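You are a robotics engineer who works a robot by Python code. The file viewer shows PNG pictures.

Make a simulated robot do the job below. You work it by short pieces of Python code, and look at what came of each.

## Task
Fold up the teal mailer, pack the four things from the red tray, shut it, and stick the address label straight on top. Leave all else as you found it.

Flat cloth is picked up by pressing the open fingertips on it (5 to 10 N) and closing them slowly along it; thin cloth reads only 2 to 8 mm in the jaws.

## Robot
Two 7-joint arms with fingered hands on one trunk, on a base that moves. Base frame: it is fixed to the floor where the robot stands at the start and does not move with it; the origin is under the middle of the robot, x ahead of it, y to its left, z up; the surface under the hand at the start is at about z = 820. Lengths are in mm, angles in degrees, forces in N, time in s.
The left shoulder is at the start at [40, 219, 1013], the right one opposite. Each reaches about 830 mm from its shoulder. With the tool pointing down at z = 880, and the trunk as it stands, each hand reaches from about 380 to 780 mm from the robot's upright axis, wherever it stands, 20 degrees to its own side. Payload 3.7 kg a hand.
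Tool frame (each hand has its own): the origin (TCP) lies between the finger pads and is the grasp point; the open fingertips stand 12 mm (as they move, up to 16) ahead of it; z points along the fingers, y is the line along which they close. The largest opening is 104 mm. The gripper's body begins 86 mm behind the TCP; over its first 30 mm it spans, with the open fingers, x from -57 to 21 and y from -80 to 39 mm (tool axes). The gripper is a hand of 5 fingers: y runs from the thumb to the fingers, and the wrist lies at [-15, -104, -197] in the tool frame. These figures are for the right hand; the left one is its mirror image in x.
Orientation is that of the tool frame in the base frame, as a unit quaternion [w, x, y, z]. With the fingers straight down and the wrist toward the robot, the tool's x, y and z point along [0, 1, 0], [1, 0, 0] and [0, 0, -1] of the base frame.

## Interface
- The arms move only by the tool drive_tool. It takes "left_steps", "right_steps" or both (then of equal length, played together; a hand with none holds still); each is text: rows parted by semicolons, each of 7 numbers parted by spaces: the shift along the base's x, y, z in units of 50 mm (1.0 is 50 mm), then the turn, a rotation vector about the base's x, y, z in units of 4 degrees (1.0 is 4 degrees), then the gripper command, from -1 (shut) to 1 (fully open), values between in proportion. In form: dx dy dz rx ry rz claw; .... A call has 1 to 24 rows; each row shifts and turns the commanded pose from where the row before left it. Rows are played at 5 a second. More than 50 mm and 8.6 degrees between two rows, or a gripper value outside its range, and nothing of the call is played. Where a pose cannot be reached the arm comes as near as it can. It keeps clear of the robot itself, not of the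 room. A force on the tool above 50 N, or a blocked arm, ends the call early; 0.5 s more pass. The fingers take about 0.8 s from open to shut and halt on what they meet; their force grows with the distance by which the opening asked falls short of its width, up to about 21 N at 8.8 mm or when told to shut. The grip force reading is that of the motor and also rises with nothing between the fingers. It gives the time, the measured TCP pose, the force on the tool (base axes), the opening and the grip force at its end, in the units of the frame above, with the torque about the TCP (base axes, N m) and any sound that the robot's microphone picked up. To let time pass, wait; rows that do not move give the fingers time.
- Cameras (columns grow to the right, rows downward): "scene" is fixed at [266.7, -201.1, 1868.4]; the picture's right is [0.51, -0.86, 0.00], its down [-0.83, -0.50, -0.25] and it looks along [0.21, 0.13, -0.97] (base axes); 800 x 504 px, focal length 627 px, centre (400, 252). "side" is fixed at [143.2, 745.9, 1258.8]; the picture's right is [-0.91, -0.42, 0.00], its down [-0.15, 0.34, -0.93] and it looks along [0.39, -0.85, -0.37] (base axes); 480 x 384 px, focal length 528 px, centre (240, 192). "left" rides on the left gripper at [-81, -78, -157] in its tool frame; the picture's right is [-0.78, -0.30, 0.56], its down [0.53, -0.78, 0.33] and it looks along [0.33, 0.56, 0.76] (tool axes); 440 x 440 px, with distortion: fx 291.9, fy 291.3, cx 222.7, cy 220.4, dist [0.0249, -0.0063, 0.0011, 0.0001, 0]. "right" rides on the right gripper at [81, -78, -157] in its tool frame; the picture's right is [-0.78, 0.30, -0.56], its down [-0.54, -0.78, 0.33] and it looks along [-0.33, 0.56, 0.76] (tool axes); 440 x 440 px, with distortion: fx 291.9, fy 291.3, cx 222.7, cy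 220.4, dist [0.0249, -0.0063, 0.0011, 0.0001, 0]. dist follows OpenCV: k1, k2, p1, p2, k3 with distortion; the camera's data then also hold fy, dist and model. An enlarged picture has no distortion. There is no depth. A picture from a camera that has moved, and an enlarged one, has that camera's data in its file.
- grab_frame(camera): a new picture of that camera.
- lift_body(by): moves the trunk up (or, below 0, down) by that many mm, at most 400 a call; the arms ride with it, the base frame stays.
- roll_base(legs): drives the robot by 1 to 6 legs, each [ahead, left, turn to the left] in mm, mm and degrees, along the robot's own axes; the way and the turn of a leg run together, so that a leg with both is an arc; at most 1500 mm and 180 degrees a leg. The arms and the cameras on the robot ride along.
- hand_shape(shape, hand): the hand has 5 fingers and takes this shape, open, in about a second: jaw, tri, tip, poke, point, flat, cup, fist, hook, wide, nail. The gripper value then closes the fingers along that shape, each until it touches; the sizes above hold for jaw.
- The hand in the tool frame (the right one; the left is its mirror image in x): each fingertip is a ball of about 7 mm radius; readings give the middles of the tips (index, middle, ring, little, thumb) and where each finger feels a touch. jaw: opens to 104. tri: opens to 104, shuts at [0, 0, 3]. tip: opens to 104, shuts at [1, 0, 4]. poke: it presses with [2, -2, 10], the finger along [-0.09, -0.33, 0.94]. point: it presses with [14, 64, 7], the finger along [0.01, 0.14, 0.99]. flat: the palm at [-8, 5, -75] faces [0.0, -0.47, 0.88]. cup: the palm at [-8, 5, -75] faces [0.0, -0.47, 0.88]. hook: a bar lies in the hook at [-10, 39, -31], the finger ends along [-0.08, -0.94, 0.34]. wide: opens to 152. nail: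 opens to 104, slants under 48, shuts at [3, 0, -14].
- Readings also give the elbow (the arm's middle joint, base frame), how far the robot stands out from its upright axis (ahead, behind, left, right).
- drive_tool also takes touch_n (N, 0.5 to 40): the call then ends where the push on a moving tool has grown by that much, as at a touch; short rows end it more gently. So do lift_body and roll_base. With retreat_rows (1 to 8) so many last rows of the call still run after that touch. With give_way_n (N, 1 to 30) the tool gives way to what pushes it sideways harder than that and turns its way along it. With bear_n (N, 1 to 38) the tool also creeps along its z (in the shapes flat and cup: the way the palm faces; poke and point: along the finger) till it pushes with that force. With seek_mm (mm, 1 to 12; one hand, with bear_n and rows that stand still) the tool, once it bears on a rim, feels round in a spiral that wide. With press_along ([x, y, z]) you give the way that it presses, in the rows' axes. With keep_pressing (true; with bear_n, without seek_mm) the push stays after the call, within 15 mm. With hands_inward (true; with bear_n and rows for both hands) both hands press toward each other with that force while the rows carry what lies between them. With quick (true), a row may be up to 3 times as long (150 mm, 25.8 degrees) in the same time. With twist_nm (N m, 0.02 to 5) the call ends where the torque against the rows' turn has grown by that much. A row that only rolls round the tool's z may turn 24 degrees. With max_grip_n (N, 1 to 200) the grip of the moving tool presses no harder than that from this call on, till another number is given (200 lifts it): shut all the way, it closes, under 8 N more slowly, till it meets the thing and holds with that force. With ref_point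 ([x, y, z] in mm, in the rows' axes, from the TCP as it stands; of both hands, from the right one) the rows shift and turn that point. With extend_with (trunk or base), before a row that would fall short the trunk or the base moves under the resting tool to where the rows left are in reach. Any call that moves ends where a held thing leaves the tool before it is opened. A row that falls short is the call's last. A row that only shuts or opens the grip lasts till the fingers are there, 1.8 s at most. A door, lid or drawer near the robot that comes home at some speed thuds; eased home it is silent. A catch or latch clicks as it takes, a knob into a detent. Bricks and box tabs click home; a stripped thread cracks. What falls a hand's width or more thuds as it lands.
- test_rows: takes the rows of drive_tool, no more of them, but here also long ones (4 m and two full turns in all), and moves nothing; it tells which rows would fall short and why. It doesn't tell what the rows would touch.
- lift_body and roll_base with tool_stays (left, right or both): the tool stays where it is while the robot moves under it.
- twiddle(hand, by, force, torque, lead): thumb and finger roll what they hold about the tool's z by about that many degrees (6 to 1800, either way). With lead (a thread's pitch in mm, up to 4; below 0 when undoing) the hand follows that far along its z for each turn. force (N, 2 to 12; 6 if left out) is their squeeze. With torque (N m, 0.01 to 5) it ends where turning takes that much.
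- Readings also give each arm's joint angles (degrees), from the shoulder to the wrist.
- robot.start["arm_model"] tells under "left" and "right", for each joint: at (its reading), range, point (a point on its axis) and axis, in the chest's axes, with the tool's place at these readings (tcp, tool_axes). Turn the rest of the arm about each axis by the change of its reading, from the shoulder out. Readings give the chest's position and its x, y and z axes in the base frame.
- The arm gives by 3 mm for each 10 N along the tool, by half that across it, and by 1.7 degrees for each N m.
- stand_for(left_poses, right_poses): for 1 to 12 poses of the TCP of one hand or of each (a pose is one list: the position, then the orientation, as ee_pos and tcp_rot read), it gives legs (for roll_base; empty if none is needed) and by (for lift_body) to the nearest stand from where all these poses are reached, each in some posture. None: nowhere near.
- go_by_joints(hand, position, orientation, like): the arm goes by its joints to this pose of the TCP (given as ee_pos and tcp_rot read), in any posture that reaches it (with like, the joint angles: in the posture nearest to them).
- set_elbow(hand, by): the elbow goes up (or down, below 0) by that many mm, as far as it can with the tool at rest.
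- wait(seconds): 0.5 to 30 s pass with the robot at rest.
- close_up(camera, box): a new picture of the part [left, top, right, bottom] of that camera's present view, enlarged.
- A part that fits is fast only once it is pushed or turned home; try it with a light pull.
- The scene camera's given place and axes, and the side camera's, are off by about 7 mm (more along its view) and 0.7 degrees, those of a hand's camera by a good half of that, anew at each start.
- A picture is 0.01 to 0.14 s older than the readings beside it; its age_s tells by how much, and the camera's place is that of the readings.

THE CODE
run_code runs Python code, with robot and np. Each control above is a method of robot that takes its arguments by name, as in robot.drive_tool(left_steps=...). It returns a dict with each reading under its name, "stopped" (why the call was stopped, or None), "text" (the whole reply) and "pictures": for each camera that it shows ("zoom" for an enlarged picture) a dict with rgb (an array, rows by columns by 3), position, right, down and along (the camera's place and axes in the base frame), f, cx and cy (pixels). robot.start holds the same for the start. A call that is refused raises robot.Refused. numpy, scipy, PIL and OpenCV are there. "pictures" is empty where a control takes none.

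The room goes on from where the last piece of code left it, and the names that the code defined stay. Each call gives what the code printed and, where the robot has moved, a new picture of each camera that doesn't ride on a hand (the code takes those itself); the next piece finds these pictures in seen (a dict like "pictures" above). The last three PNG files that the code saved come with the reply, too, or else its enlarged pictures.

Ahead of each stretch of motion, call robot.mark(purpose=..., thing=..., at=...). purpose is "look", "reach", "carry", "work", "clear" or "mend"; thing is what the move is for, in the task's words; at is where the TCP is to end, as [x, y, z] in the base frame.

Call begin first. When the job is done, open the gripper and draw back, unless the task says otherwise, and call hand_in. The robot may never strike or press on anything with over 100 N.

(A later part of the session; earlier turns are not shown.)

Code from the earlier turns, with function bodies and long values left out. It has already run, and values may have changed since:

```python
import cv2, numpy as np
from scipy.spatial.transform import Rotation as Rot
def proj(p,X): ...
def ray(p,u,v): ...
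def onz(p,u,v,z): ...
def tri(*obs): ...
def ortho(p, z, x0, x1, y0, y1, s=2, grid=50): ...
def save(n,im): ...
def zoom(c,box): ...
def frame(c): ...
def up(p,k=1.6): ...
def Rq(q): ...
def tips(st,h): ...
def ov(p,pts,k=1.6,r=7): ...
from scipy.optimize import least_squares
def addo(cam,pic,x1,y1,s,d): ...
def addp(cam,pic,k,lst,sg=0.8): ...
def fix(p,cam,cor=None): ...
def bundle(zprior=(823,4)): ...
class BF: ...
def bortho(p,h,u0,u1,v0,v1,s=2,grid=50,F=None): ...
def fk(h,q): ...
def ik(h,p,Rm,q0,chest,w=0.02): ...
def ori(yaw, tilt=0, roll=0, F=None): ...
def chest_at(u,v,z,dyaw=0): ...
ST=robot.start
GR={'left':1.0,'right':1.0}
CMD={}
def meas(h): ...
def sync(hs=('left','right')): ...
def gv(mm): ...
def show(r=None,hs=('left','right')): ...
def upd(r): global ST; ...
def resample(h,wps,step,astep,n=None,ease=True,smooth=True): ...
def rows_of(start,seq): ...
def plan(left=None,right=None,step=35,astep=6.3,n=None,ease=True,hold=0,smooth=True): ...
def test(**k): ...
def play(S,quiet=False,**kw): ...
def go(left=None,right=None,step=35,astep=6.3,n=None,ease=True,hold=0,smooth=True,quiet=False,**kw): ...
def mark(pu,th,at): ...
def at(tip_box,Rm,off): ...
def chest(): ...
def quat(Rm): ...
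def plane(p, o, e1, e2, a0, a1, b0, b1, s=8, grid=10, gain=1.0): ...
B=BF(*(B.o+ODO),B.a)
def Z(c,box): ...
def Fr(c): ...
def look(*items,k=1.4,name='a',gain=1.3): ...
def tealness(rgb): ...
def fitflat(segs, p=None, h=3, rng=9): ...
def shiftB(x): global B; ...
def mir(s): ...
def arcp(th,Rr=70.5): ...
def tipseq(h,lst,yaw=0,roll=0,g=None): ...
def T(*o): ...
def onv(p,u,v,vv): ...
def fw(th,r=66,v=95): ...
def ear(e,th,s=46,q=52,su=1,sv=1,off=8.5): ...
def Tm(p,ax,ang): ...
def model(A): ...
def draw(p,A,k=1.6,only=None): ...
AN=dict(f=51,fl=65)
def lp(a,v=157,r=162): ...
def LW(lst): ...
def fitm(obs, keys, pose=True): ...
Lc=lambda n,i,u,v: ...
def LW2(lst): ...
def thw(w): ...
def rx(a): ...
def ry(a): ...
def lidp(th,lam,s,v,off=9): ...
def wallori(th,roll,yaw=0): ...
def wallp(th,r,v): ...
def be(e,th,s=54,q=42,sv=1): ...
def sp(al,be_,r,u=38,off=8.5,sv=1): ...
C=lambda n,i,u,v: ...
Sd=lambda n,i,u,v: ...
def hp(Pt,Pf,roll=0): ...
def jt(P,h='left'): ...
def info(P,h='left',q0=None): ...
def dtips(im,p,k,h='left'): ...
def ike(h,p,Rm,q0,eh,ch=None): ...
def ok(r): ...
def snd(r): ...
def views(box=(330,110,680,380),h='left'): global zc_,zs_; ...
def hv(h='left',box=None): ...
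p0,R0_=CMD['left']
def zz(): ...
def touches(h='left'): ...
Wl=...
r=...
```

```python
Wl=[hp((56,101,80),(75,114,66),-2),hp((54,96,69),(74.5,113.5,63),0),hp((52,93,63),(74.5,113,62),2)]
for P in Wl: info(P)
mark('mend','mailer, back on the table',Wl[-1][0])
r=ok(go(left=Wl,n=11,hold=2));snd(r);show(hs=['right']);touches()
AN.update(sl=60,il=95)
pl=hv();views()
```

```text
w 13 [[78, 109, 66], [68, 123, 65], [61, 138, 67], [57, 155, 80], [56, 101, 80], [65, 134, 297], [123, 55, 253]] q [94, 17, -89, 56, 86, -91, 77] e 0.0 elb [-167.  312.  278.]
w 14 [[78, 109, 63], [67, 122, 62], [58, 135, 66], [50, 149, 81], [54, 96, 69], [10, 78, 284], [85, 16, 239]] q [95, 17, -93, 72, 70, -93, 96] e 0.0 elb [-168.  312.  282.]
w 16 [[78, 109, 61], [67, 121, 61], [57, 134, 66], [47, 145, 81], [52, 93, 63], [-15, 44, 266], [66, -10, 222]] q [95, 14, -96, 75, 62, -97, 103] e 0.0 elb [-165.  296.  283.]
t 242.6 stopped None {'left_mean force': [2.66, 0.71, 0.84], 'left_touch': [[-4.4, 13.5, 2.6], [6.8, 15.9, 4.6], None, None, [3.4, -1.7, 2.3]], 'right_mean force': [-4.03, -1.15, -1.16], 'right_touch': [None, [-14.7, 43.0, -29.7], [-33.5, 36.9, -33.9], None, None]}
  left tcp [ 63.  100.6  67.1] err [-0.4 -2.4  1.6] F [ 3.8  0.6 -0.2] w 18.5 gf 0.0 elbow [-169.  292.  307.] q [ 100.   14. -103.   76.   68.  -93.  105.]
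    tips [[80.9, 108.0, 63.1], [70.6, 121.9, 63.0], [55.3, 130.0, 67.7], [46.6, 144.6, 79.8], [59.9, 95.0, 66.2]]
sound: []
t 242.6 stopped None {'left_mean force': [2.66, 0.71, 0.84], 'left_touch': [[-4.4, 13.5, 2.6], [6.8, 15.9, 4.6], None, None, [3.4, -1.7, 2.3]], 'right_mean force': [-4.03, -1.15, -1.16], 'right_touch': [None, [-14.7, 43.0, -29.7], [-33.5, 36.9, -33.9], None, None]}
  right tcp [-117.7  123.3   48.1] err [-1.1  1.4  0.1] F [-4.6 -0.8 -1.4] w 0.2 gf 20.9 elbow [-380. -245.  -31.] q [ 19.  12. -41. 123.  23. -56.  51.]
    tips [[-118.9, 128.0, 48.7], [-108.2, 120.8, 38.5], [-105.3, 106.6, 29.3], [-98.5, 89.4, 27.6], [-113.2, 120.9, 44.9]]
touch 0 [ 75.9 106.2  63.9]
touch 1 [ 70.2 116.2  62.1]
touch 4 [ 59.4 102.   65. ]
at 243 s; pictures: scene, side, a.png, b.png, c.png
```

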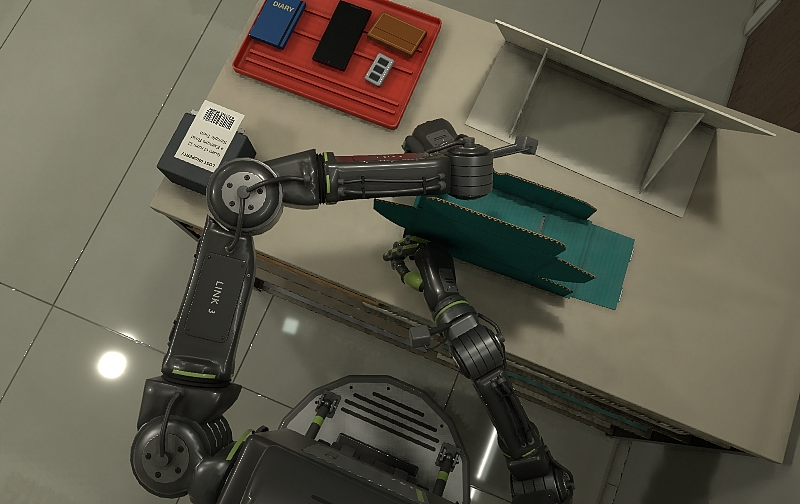

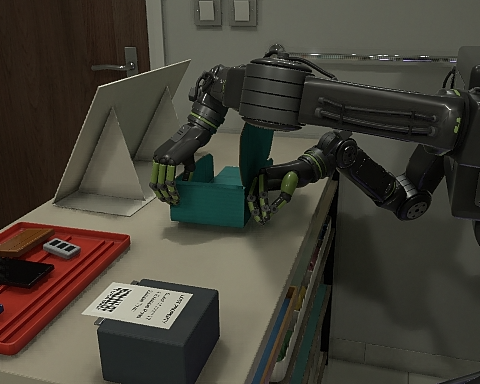

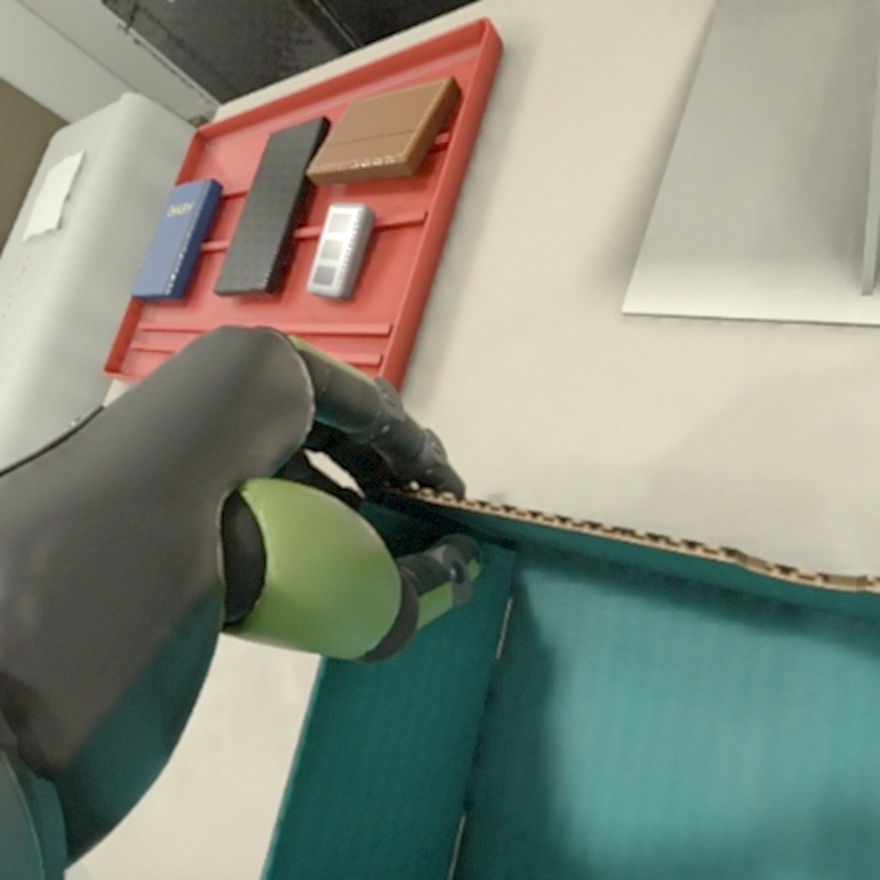

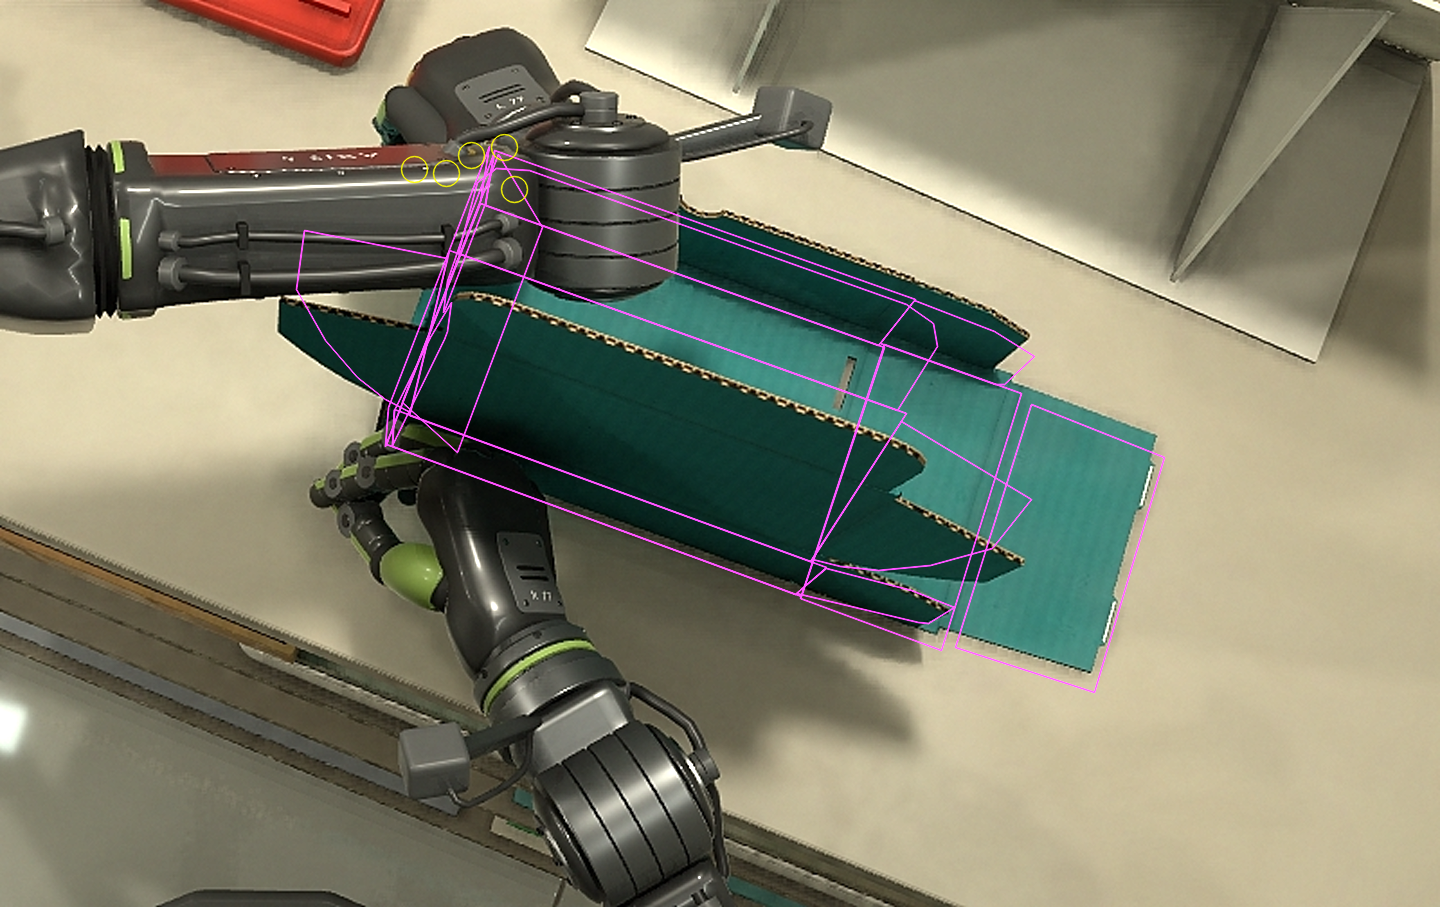

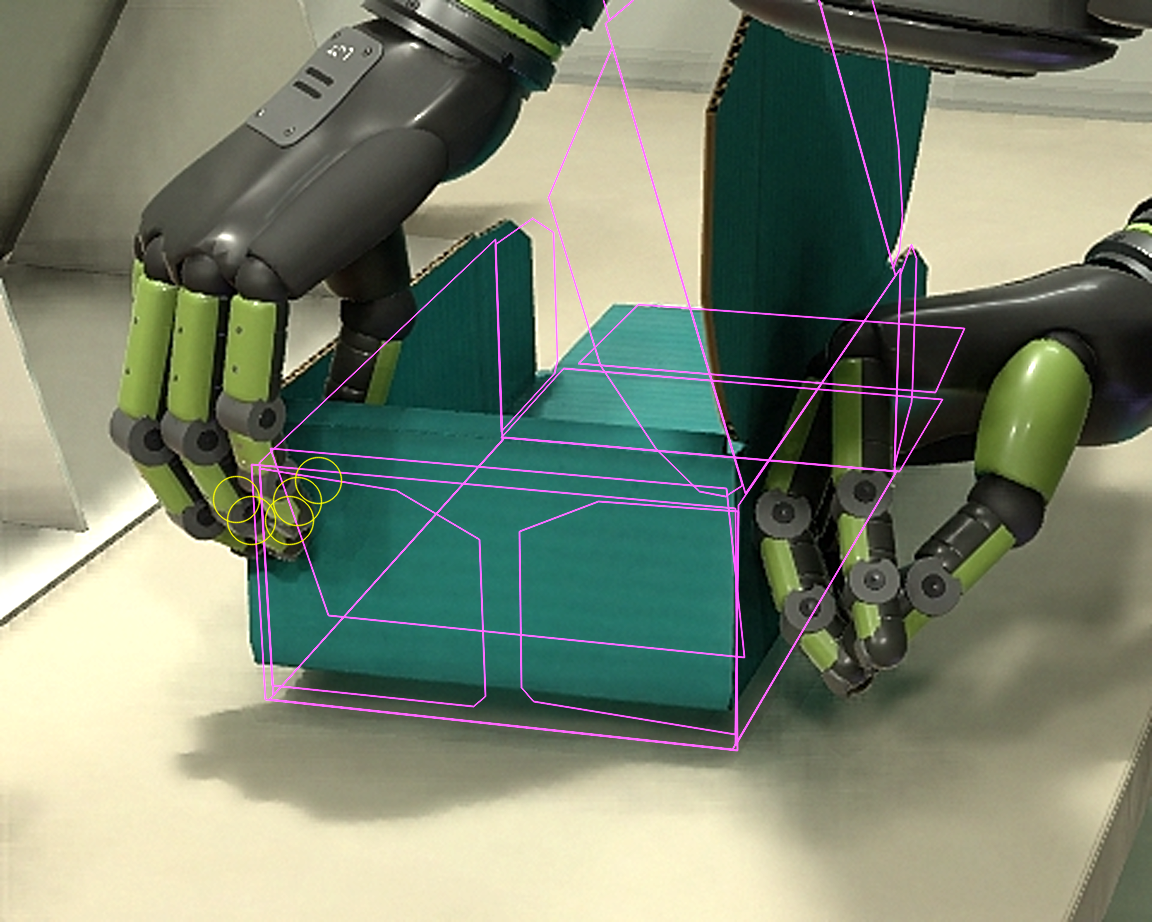

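```python
def hpd(Pt,Pf,ro,du): return hp(np.array(Pt)+[du,0,0],np.array(Pf)+[du,0,0],ro)
seq=[((52,86,72),(74.5,113,62),2,-15),((46,80,85),(74.5,113,62),1,-32),((44,81,99),(74.5,113,62),0,-35),((45,92,106),(75,113.5,63),-2,-35),((46,104.5,108),(75.5,114,64),-4,-35)]
Wl=[hpd(*s) for s in seq]
for P in Wl: info(P)
pr=CMD['right'][0].copy()
S=plan(left=Wl,n=16,hold=2)
# right hand follows the left fingers' u
fu=lambda P:jt((P[0],P[1],(P[2]+1)*52))[0,0]
u0=fu((*CMD['left'],GR['left']))
S['right']=[(pr+B.R@[max(fu(P)-u0,-35),0,0],CMD['right'][1],GR['right']) for P in S['left']]
print([round(fu(P)-u0,1) for P in S['left']])
r=robot.test_rows(**{h+'_steps':';'.join(rows_of(CMD[h],s)) for h,s in S.items()});print(r['text'][:300])
```

```text
w 23 [[64, 109, 61], [51, 120, 61], [40, 132, 66], [30, 144, 81], [37, 86, 72], [13, 70, 288], [94, 19, 239]] q [98, 15, -97, 69, 79, -95, 105] e 0.0 elb [-168.  301.  297.]
w 35 [[47, 109, 61], [34, 120, 61], [23, 133, 65], [16, 148, 79], [14, 80, 85], [20, 105, 299], [95, 46, 250]] q [96, 20, -92, 70, 87, -94, 101] e 0.0 elb [-172.  326.  290.]
w 44 [[44, 109, 62], [31, 120, 61], [21, 134, 64], [16, 151, 76], [9, 81, 99], [47, 143, 301], [112, 72, 253]] q [93, 21, -87, 64, 94, -95, 92] e 0.0 elb [-173.  335.  276.]
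w 43 [[43, 108, 63], [33, 122, 62], [26, 137, 64], [25, 156, 74], [10, 92, 106], [80, 169, 293], [128, 84, 250]] q [90, 19, -82, 52, 98, -99, 74] e 0.0 elb [-169.  321.  264.]
w 40 [[42, 108, 64], [36, 124, 63], [33, 141, 64], [39, 160, 73], [11, 105, 108], [114, 168, 285], [133, 71, 245]] q [90, 9, -81, 30, 97, -106, 47] e 0.0 elb [-162.  266.  263.]
[np.float64(-1.8), np.float64(-4.6), np.float64(-8.4), np.float64(-13.2), np.float64(-19.5), np.float64(-28.3), np.float64(-32.4), np.float64(-34.1), np.float64(-34.8), np.float64(-35.0), np.float64(-35.0), np.float64(-35.1), np.float64(-35.3), np.float64(-35.5), np.float64(-35.8), np.float64(-36.2), np.float64(-36.2), np.float64(-36.2)]
every row is in reach
left fingertips at the last pose, as now bent (base frame): [[621.0, -65.0, 890.0], [613.0, -50.0, 887.0], [604.0, -36.0, 895.0], [605.0, -17.0, 898.0], [608.0, -67.0, 911.0]]
right fingertips at the last pose, as now bent (base frame): [[430.0, -76.0, 867.0], [442.0, -81.0, 85
at 243 s; pictures: scene, side
```

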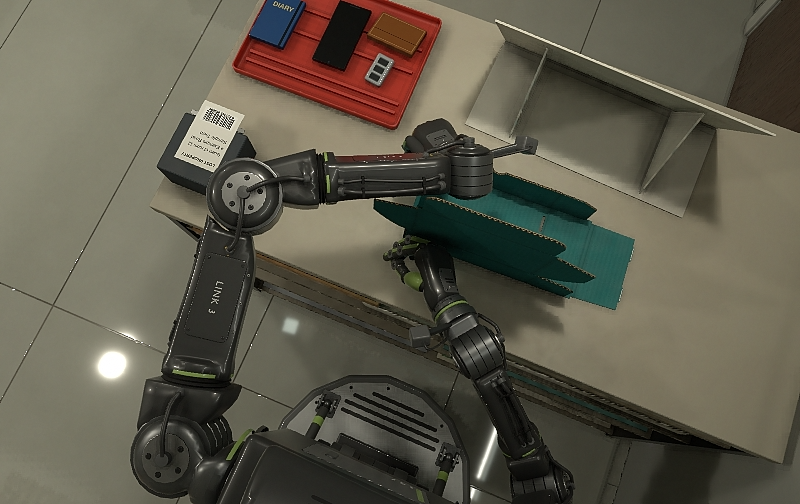

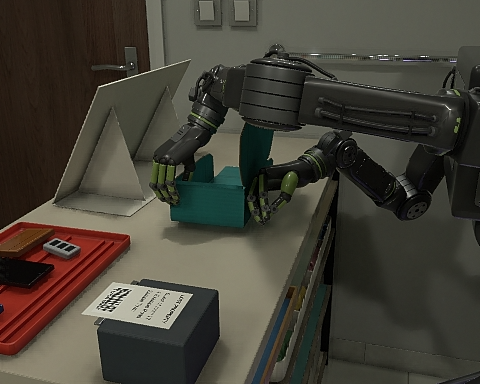

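```python
mark('work','top of the left side wall',Wl[-1][0])
r=ok(play(S,quiet=True));shiftB([-35,0,0]);show();snd(r);touches()
AN.update(sl=40,il=65)
pl=hv(box=[130,170,300,340]);views((310,110,660,400))
```

```text
t 246.4 stopped None {'left_mean force': [4.86, 1.7, -0.31], 'left_touch': [[-2.2, 31.6, 11.6], None, None, None, None], 'right_mean force': [-4.61, -1.39, 0.22], 'right_touch': [None, [-15.4, 43.1, -30.4], [-33.6, 37.2, -34.6], None, None]}
  left tcp [ 63.4 110.4  87.7] err [ 0.4  0.2 -0. ] F [5.8 0.3 0. ] w 40.5 gf 0.1 elbow [-130.  265.  267.] q [  91.    9.  -84.   30.  100. -105.   47.]
    tips [[78.9, 108.8, 60.9], [71.1, 124.1, 62.5], [69.0, 140.5, 63.2], [73.8, 158.2, 67.9], [46.2, 104.8, 108.0]]
  right tcp [-117.4  123.    49.4] err [-0.8  1.1  1.4] F [-4.6 -0.9 -0.1] w 0.2 gf 21.0 elbow [-373. -245.  -39.] q [ 14.  12. -42. 129.  19. -58.  53.]
    tips [[-118.7, 127.6, 50.0], [-108.0, 120.5, 39.9], [-106.4, 106.9, 31.2], [-98.2, 89.0, 28.9], [-112.9, 120.6, 46.2]]
sound: []
touch 0 [ 72.8 110.   55.3]
at 246 s; pictures: scene, side, a.png, b.png, c.png
```

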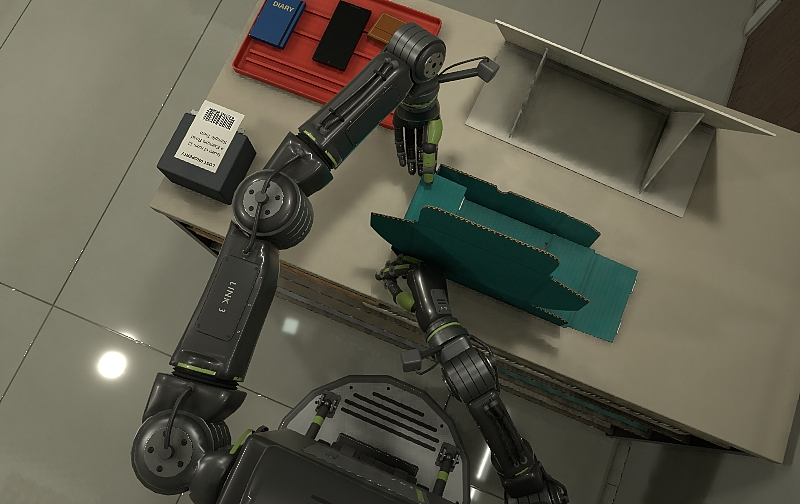

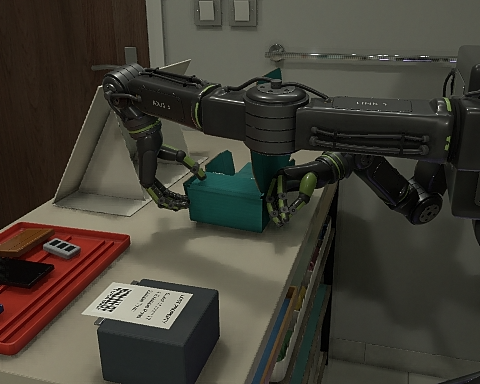

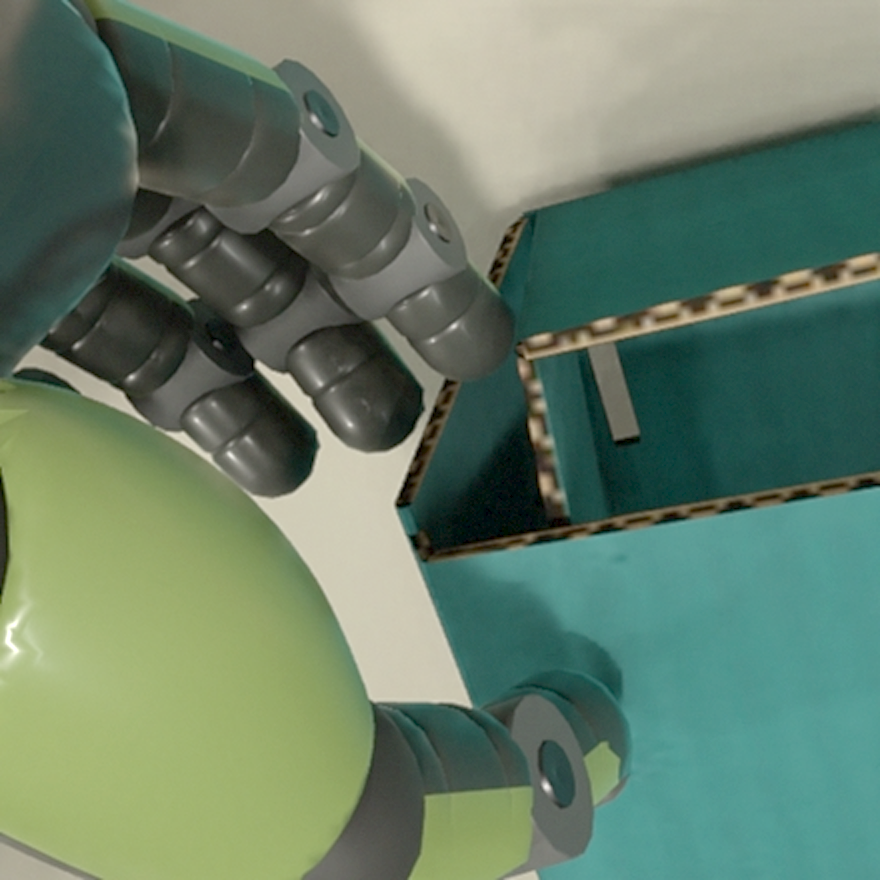

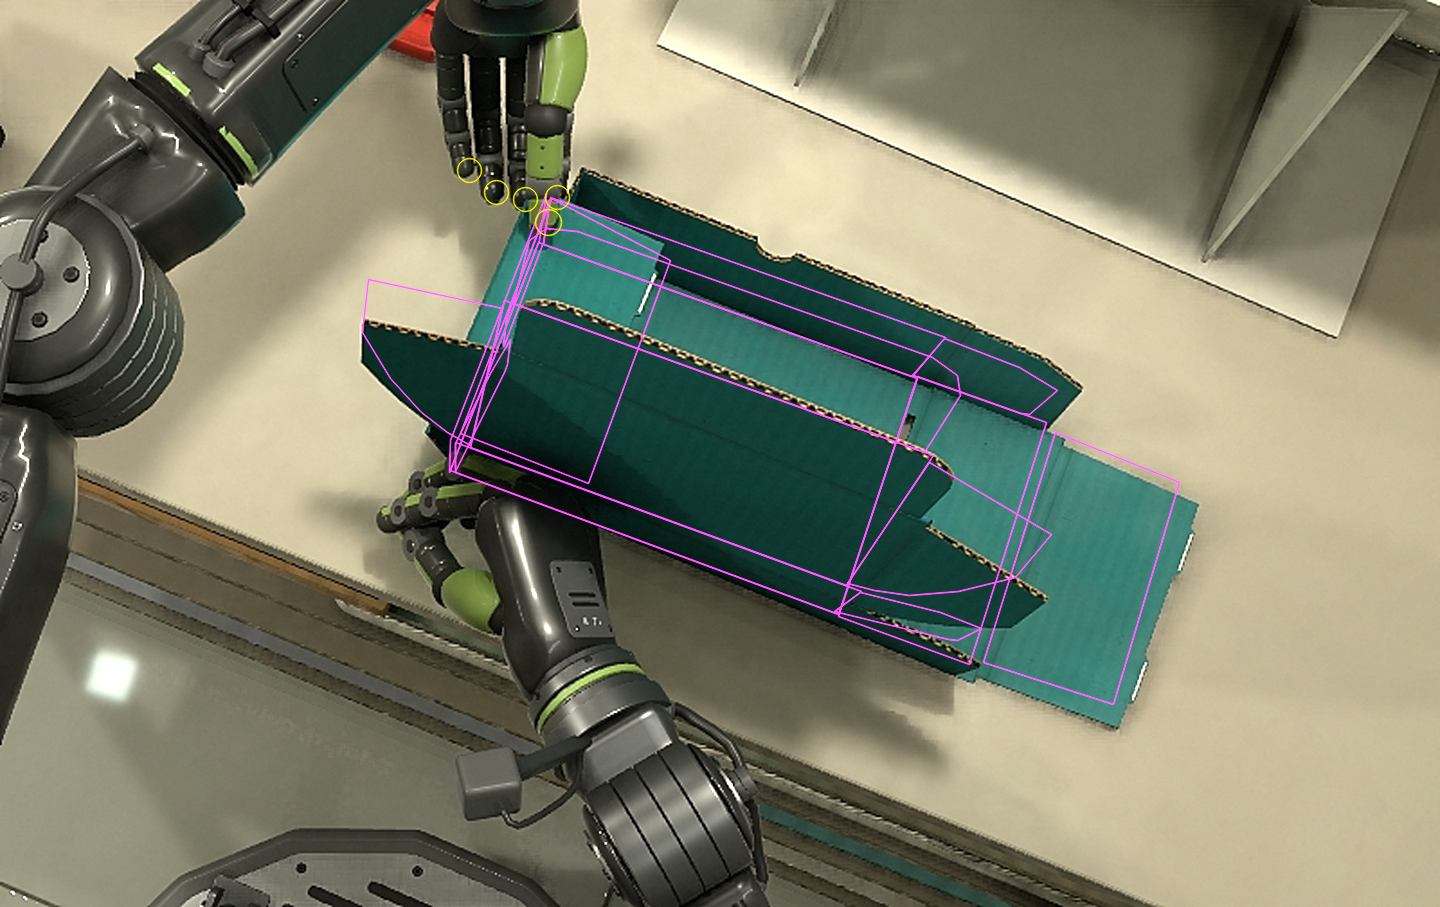

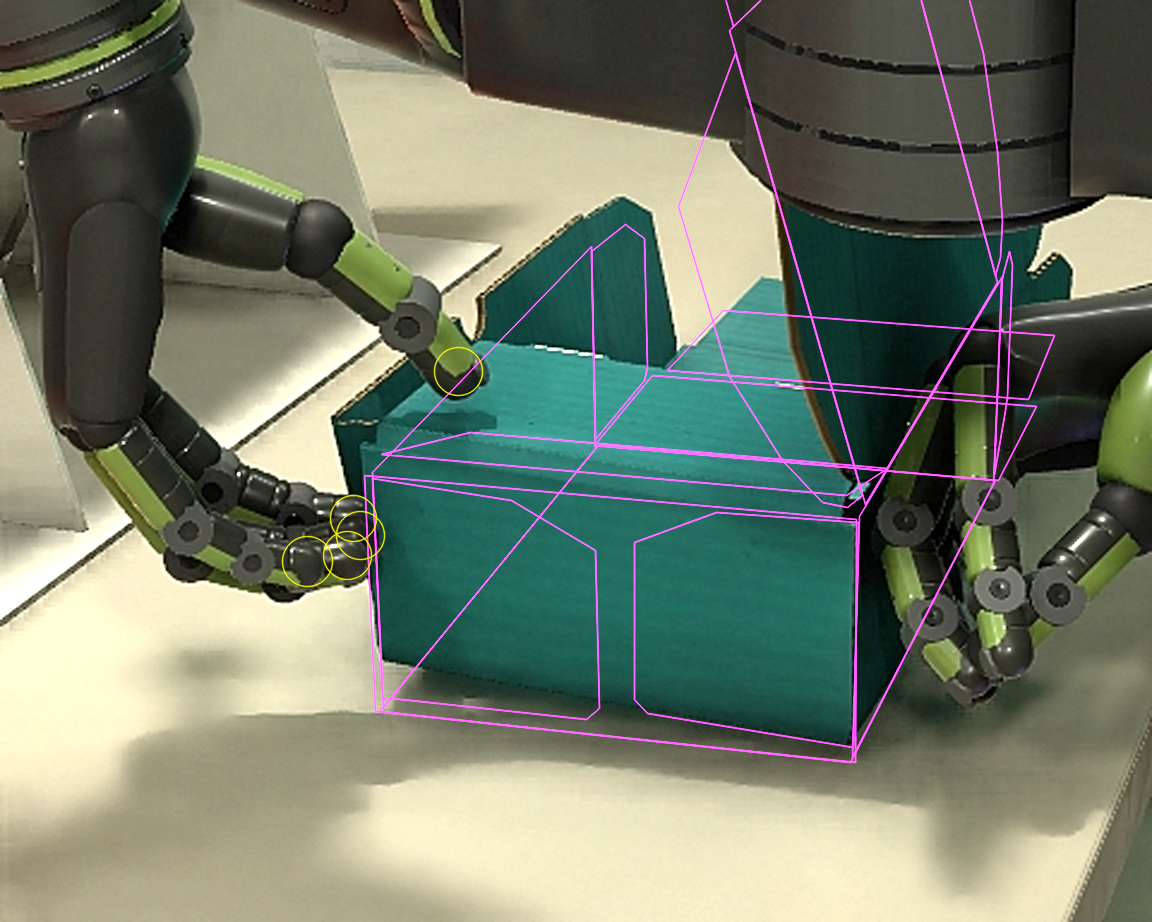

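```python
Lh=lambda n,i,u,v:(pl,2,n,i,u,v)
def fit6(obs,keys):
    def un(x):
        A=dict(AN);A.update(dict(zip(keys,x[6:])));return A,Rot.from_rotvec(np.radians(x[3:6])).as_matrix(),x[:3]
    def res(x):
        A,Rm,t=un(x);M=model(A);r=[]
        for p_,k,n,i,u,v in obs:
            X=B.w(Rm@M[n][i]+t);dd=(X-p_['position'])@p_['along'];r+=list((proj(p_,X)[0]-[u/k,v/k])*dd/p_['f'])
        return np.r_[r,x[:6]*0.01,0.01*(x[6:]-x0[6:])]
    x0=np.r_[np.zeros(6),[AN.get(k,0) for k in keys]].astype(float)
    s=least_squares(res,x0,loss='soft_l1');A,Rm,t=un(s.x)
    print('t',t.round(1),'rot',s.x[3:6].round(1),{k:round(float(A[k]),1) for k in keys},'res',np.round(s.fun[:2*len(obs)],1).tolist())
    return A,Rm,t
A,Rm,t=fit6([Sd('ol',0,383,660),Sd('ol',3,851,743),Sd('ol',2,856,523),Sd('ol',1,362,447),Sd('il',0,378,432),Sd('il',1,478,341),Sd('f',1,332,417),C('ir',2,1118,727),C('ir',1,1198,505),C('f',1,581,170),C('il',1,663,245),C('fr',3,1081,390),C('or',2,974,682)],['f','ol','sl','il'])
M=model(A)
for n in('ol','il','f'): print(n,(M[n]@Rm.T+t).round(1).tolist())
print('tips in tilted box frame',((B.l(tips(ST,'left'))-t)@Rm).round(1).tolist())
```

```text
t [-2.5 -7.4  7.8] rot [ 0.1 -3.2 -2.1] {'f': 75.9, 'ol': 78.3, 'sl': 22.5, 'il': 77.7} res [-0.7, -0.2, 0.5, -0.3, -0.3, 0.7, 0.3, 0.1, -0.0, -1.6, -0.2, 0.1, 0.2, 0.9, -0.0, 0.5, -0.6, -0.2, -0.2, 0.4, 0.1, -0.2, 0.9, -0.7, 0.0, 0.4]
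ol [[74.3, 103.7, 13.7], [70.8, 118.9, 87.6], [-74.9, 124.2, 79.4], [-71.3, 108.9, 5.5]]
il [[66.4, 117.8, 93.9], [60.6, 45.0, 95.5], [-71.1, 49.8, 88.1], [-71.3, 122.8, 86.2]]
f [[72.9, 100.6, 13.6], [87.2, 99.9, 87.5], [79.2, -121.4, 86.8], [65.0, -120.6, 12.9]]
tips in tilted box frame [[80.0, 119.2, 48.4], [71.7, 134.2, 50.3], [69.1, 150.6, 51.1], [73.5, 168.4, 55.6], [50.1, 114.2, 97.2]]
at 246 s; pictures: none, as the robot has not moved
```

```python
AN.update(A)
Wl=[hp((44,112,106),(76,114.5,64),-4),hp((43,113,98),(76,114.5,62),-3),hp((43,113,85),(76.5,114.5,57),-2)]
for P in Wl: info(P)
r=ok(go(left=Wl,n=8,hold=2));show(hs=['right']);snd(r);touches()
shiftB([-2.5,-7.4,-2.1])
pl=hv(box=[130,170,300,340]);views((310,110,660,400))
```

```text
w 39 [[76, 108, 64], [74, 125, 63], [75, 142, 64], [84, 159, 73], [44, 112, 106], [152, 149, 288], [149, 50, 247]] q [92, 4, -86, 23, 97, -106, 30] e 0.0 elb [-128.  237.  272.]
w 35 [[76, 108, 62], [74, 125, 61], [77, 142, 62], [86, 159, 73], [43, 113, 98], [135, 143, 291], [131, 44, 248]] q [92, 10, -86, 38, 95, -102, 36] e 0.0 elb [-128.  272.  271.]
w 30 [[77, 108, 57], [75, 125, 56], [77, 142, 58], [85, 159, 70], [43, 113, 85], [107, 138, 291], [108, 40, 246]] q [92, 16, -86, 53, 92, -96, 43] e 0.0 elb [-132.  307.  269.]
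t 248.6 stopped None {'left_mean force': [2.33, 2.0, 7.81], 'left_touch': [None, [5.7, 21.3, 3.1], None, None, [-2.9, -20.6, 9.8]], 'right_mean force': [-0.6, -0.49, 0.22], 'right_touch': [None, None, [-34.6, 36.3, -35.3], None, None]}
  left tcp [ 60.5 112.9  78.4] err [-1.2 -1.   5.1] F [2.2 0.9 7.9] w 31.3 gf 5.3 elbow [-131.  307.  276.] q [ 93.  16. -88.  53.  94. -95.  44.]
    tips [[73.6, 107.1, 61.6], [75.8, 124.8, 59.2], [73.0, 140.4, 64.8], [80.6, 157.3, 71.9], [43.1, 112.5, 90.7]]
t 248.6 stopped None {'left_mean force': [2.33, 2.0, 7.81], 'left_touch': [None, [5.7, 21.3, 3.1], None, None, [-2.9, -20.6, 9.8]], 'right_mean force': [-0.6, -0.49, 0.22], 'right_touch': [None, None, [-34.6, 36.3, -35.3], None, None]}
  right tcp [-116.   124.4   48.8] err [0.6 2.5 0.8] F [-0.1  0.1  0.8] w 0.2 gf 20.8 elbow [-373. -244.  -40.] q [ 15.  12. -42. 129.  19. -58.  52.]
    tips [[-117.3, 129.0, 49.4], [-105.1, 122.2, 39.4], [-103.0, 108.6, 29.5], [-96.6, 90.5, 28.3], [-111.5, 122.0, 45.6]]
sound: []
touch 1 [ 74.3 119.1  62. ]
touch 4 [ 38.7 108.7  84.4]
at 249 s; pictures: scene, side, a.png, b.png, c.png
```

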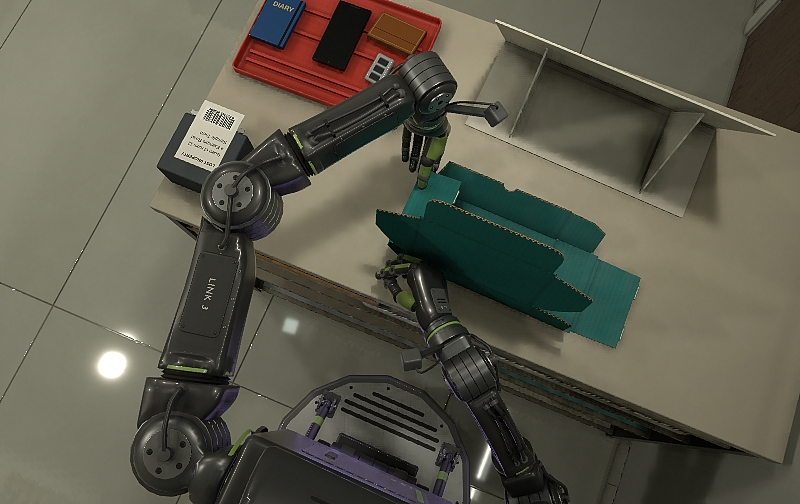

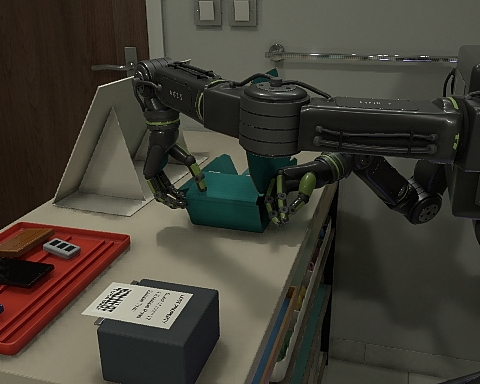

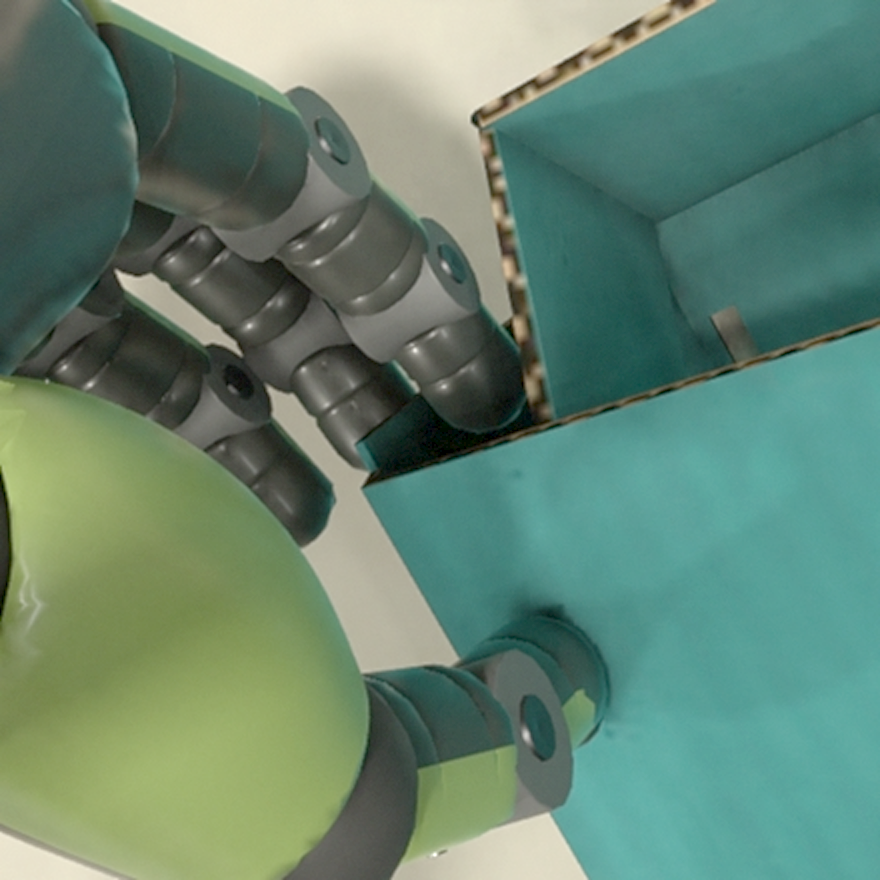

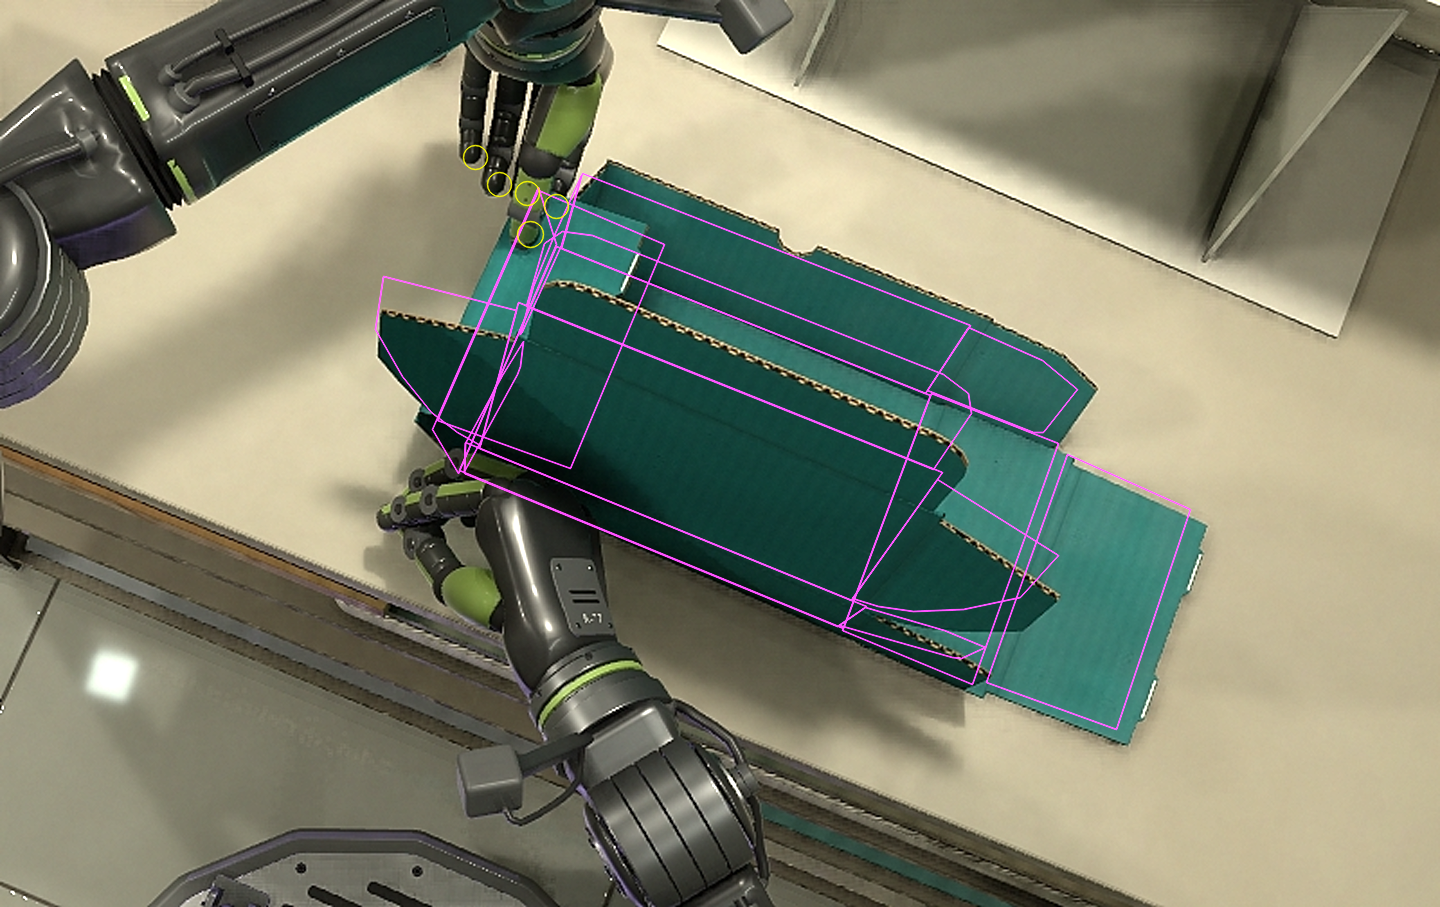

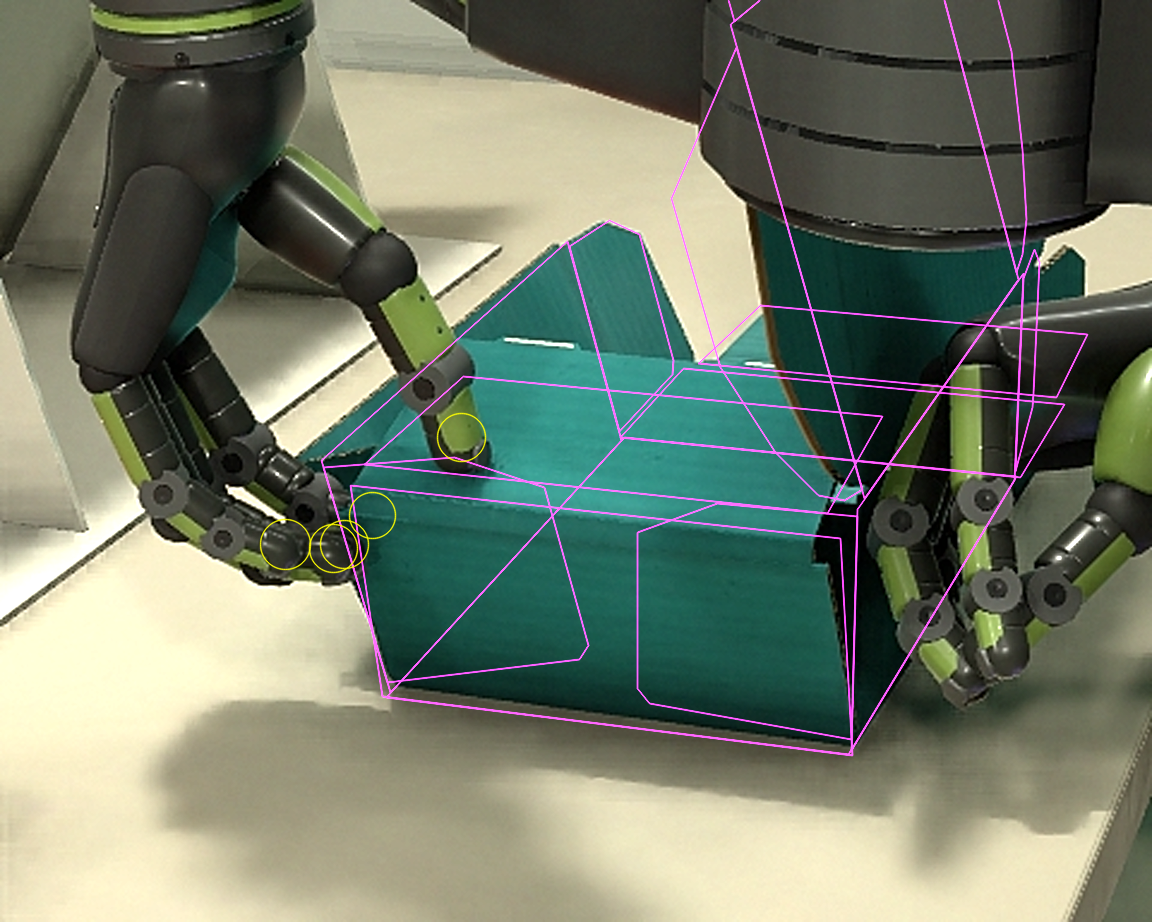

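```python
pr=CMD['right'][0].copy()
mark('clear','back wall of the mailer',pr+B.R@[-28,-10,5])
r=ok(go(right=[(pr+B.R@[-28,-10,5],None)],n=5,hold=2));show(hs=['left'])
zs_=Z('side',[140,120,300,260]);zc_=Z('scene',[310,110,660,400])
save('b',np.clip(up(zc_,1.8)*1.5,0,255));save('c',np.clip(up(zs_,2.4)*2.2,0,255))
```

```text
t 250.1 stopped None {'left_mean force': [2.13, 1.75, 5.61], 'left_touch': [None, [5.8, 20.9, 3.0], None, None, [-2.2, -20.5, 8.6]], 'right_mean force': [-0.27, 0.05, -0.1]}
  right tcp [-147.8  117.7   54.2] err [-1.   2.7  1.2] F [-0.8 -0.1 -0.2] w 0.2 gf 20.6 elbow [-380. -260.  -43.] q [ 11.  14. -43. 135.  17. -60.  53.]
    tips [[-149.2, 122.3, 54.8], [-136.9, 116.0, 44.7], [-134.3, 102.4, 34.9], [-127.3, 84.5, 33.7], [-143.2, 115.5, 51.0]]
t 250.1 stopped None {'left_mean force': [2.13, 1.75, 5.61], 'left_touch': [None, [5.8, 20.9, 3.0], None, None, [-2.2, -20.5, 8.6]], 'right_mean force': [-0.27, 0.05, -0.1]}
  left tcp [ 59.2 123.6  77. ] err [-0.5 -0.1  3.7] F [1.4 1.  6.1] w 31.4 gf 3.9 elbow [-142.  308.  274.] q [ 93.  16. -88.  53.  94. -95.  44.]
    tips [[73.9, 119.0, 60.0], [73.0, 134.8, 58.5], [70.6, 151.5, 63.4], [77.6, 168.7, 70.5], [41.0, 122.8, 88.9]]
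at 250 s; pictures: scene, side, b.png, c.png
```

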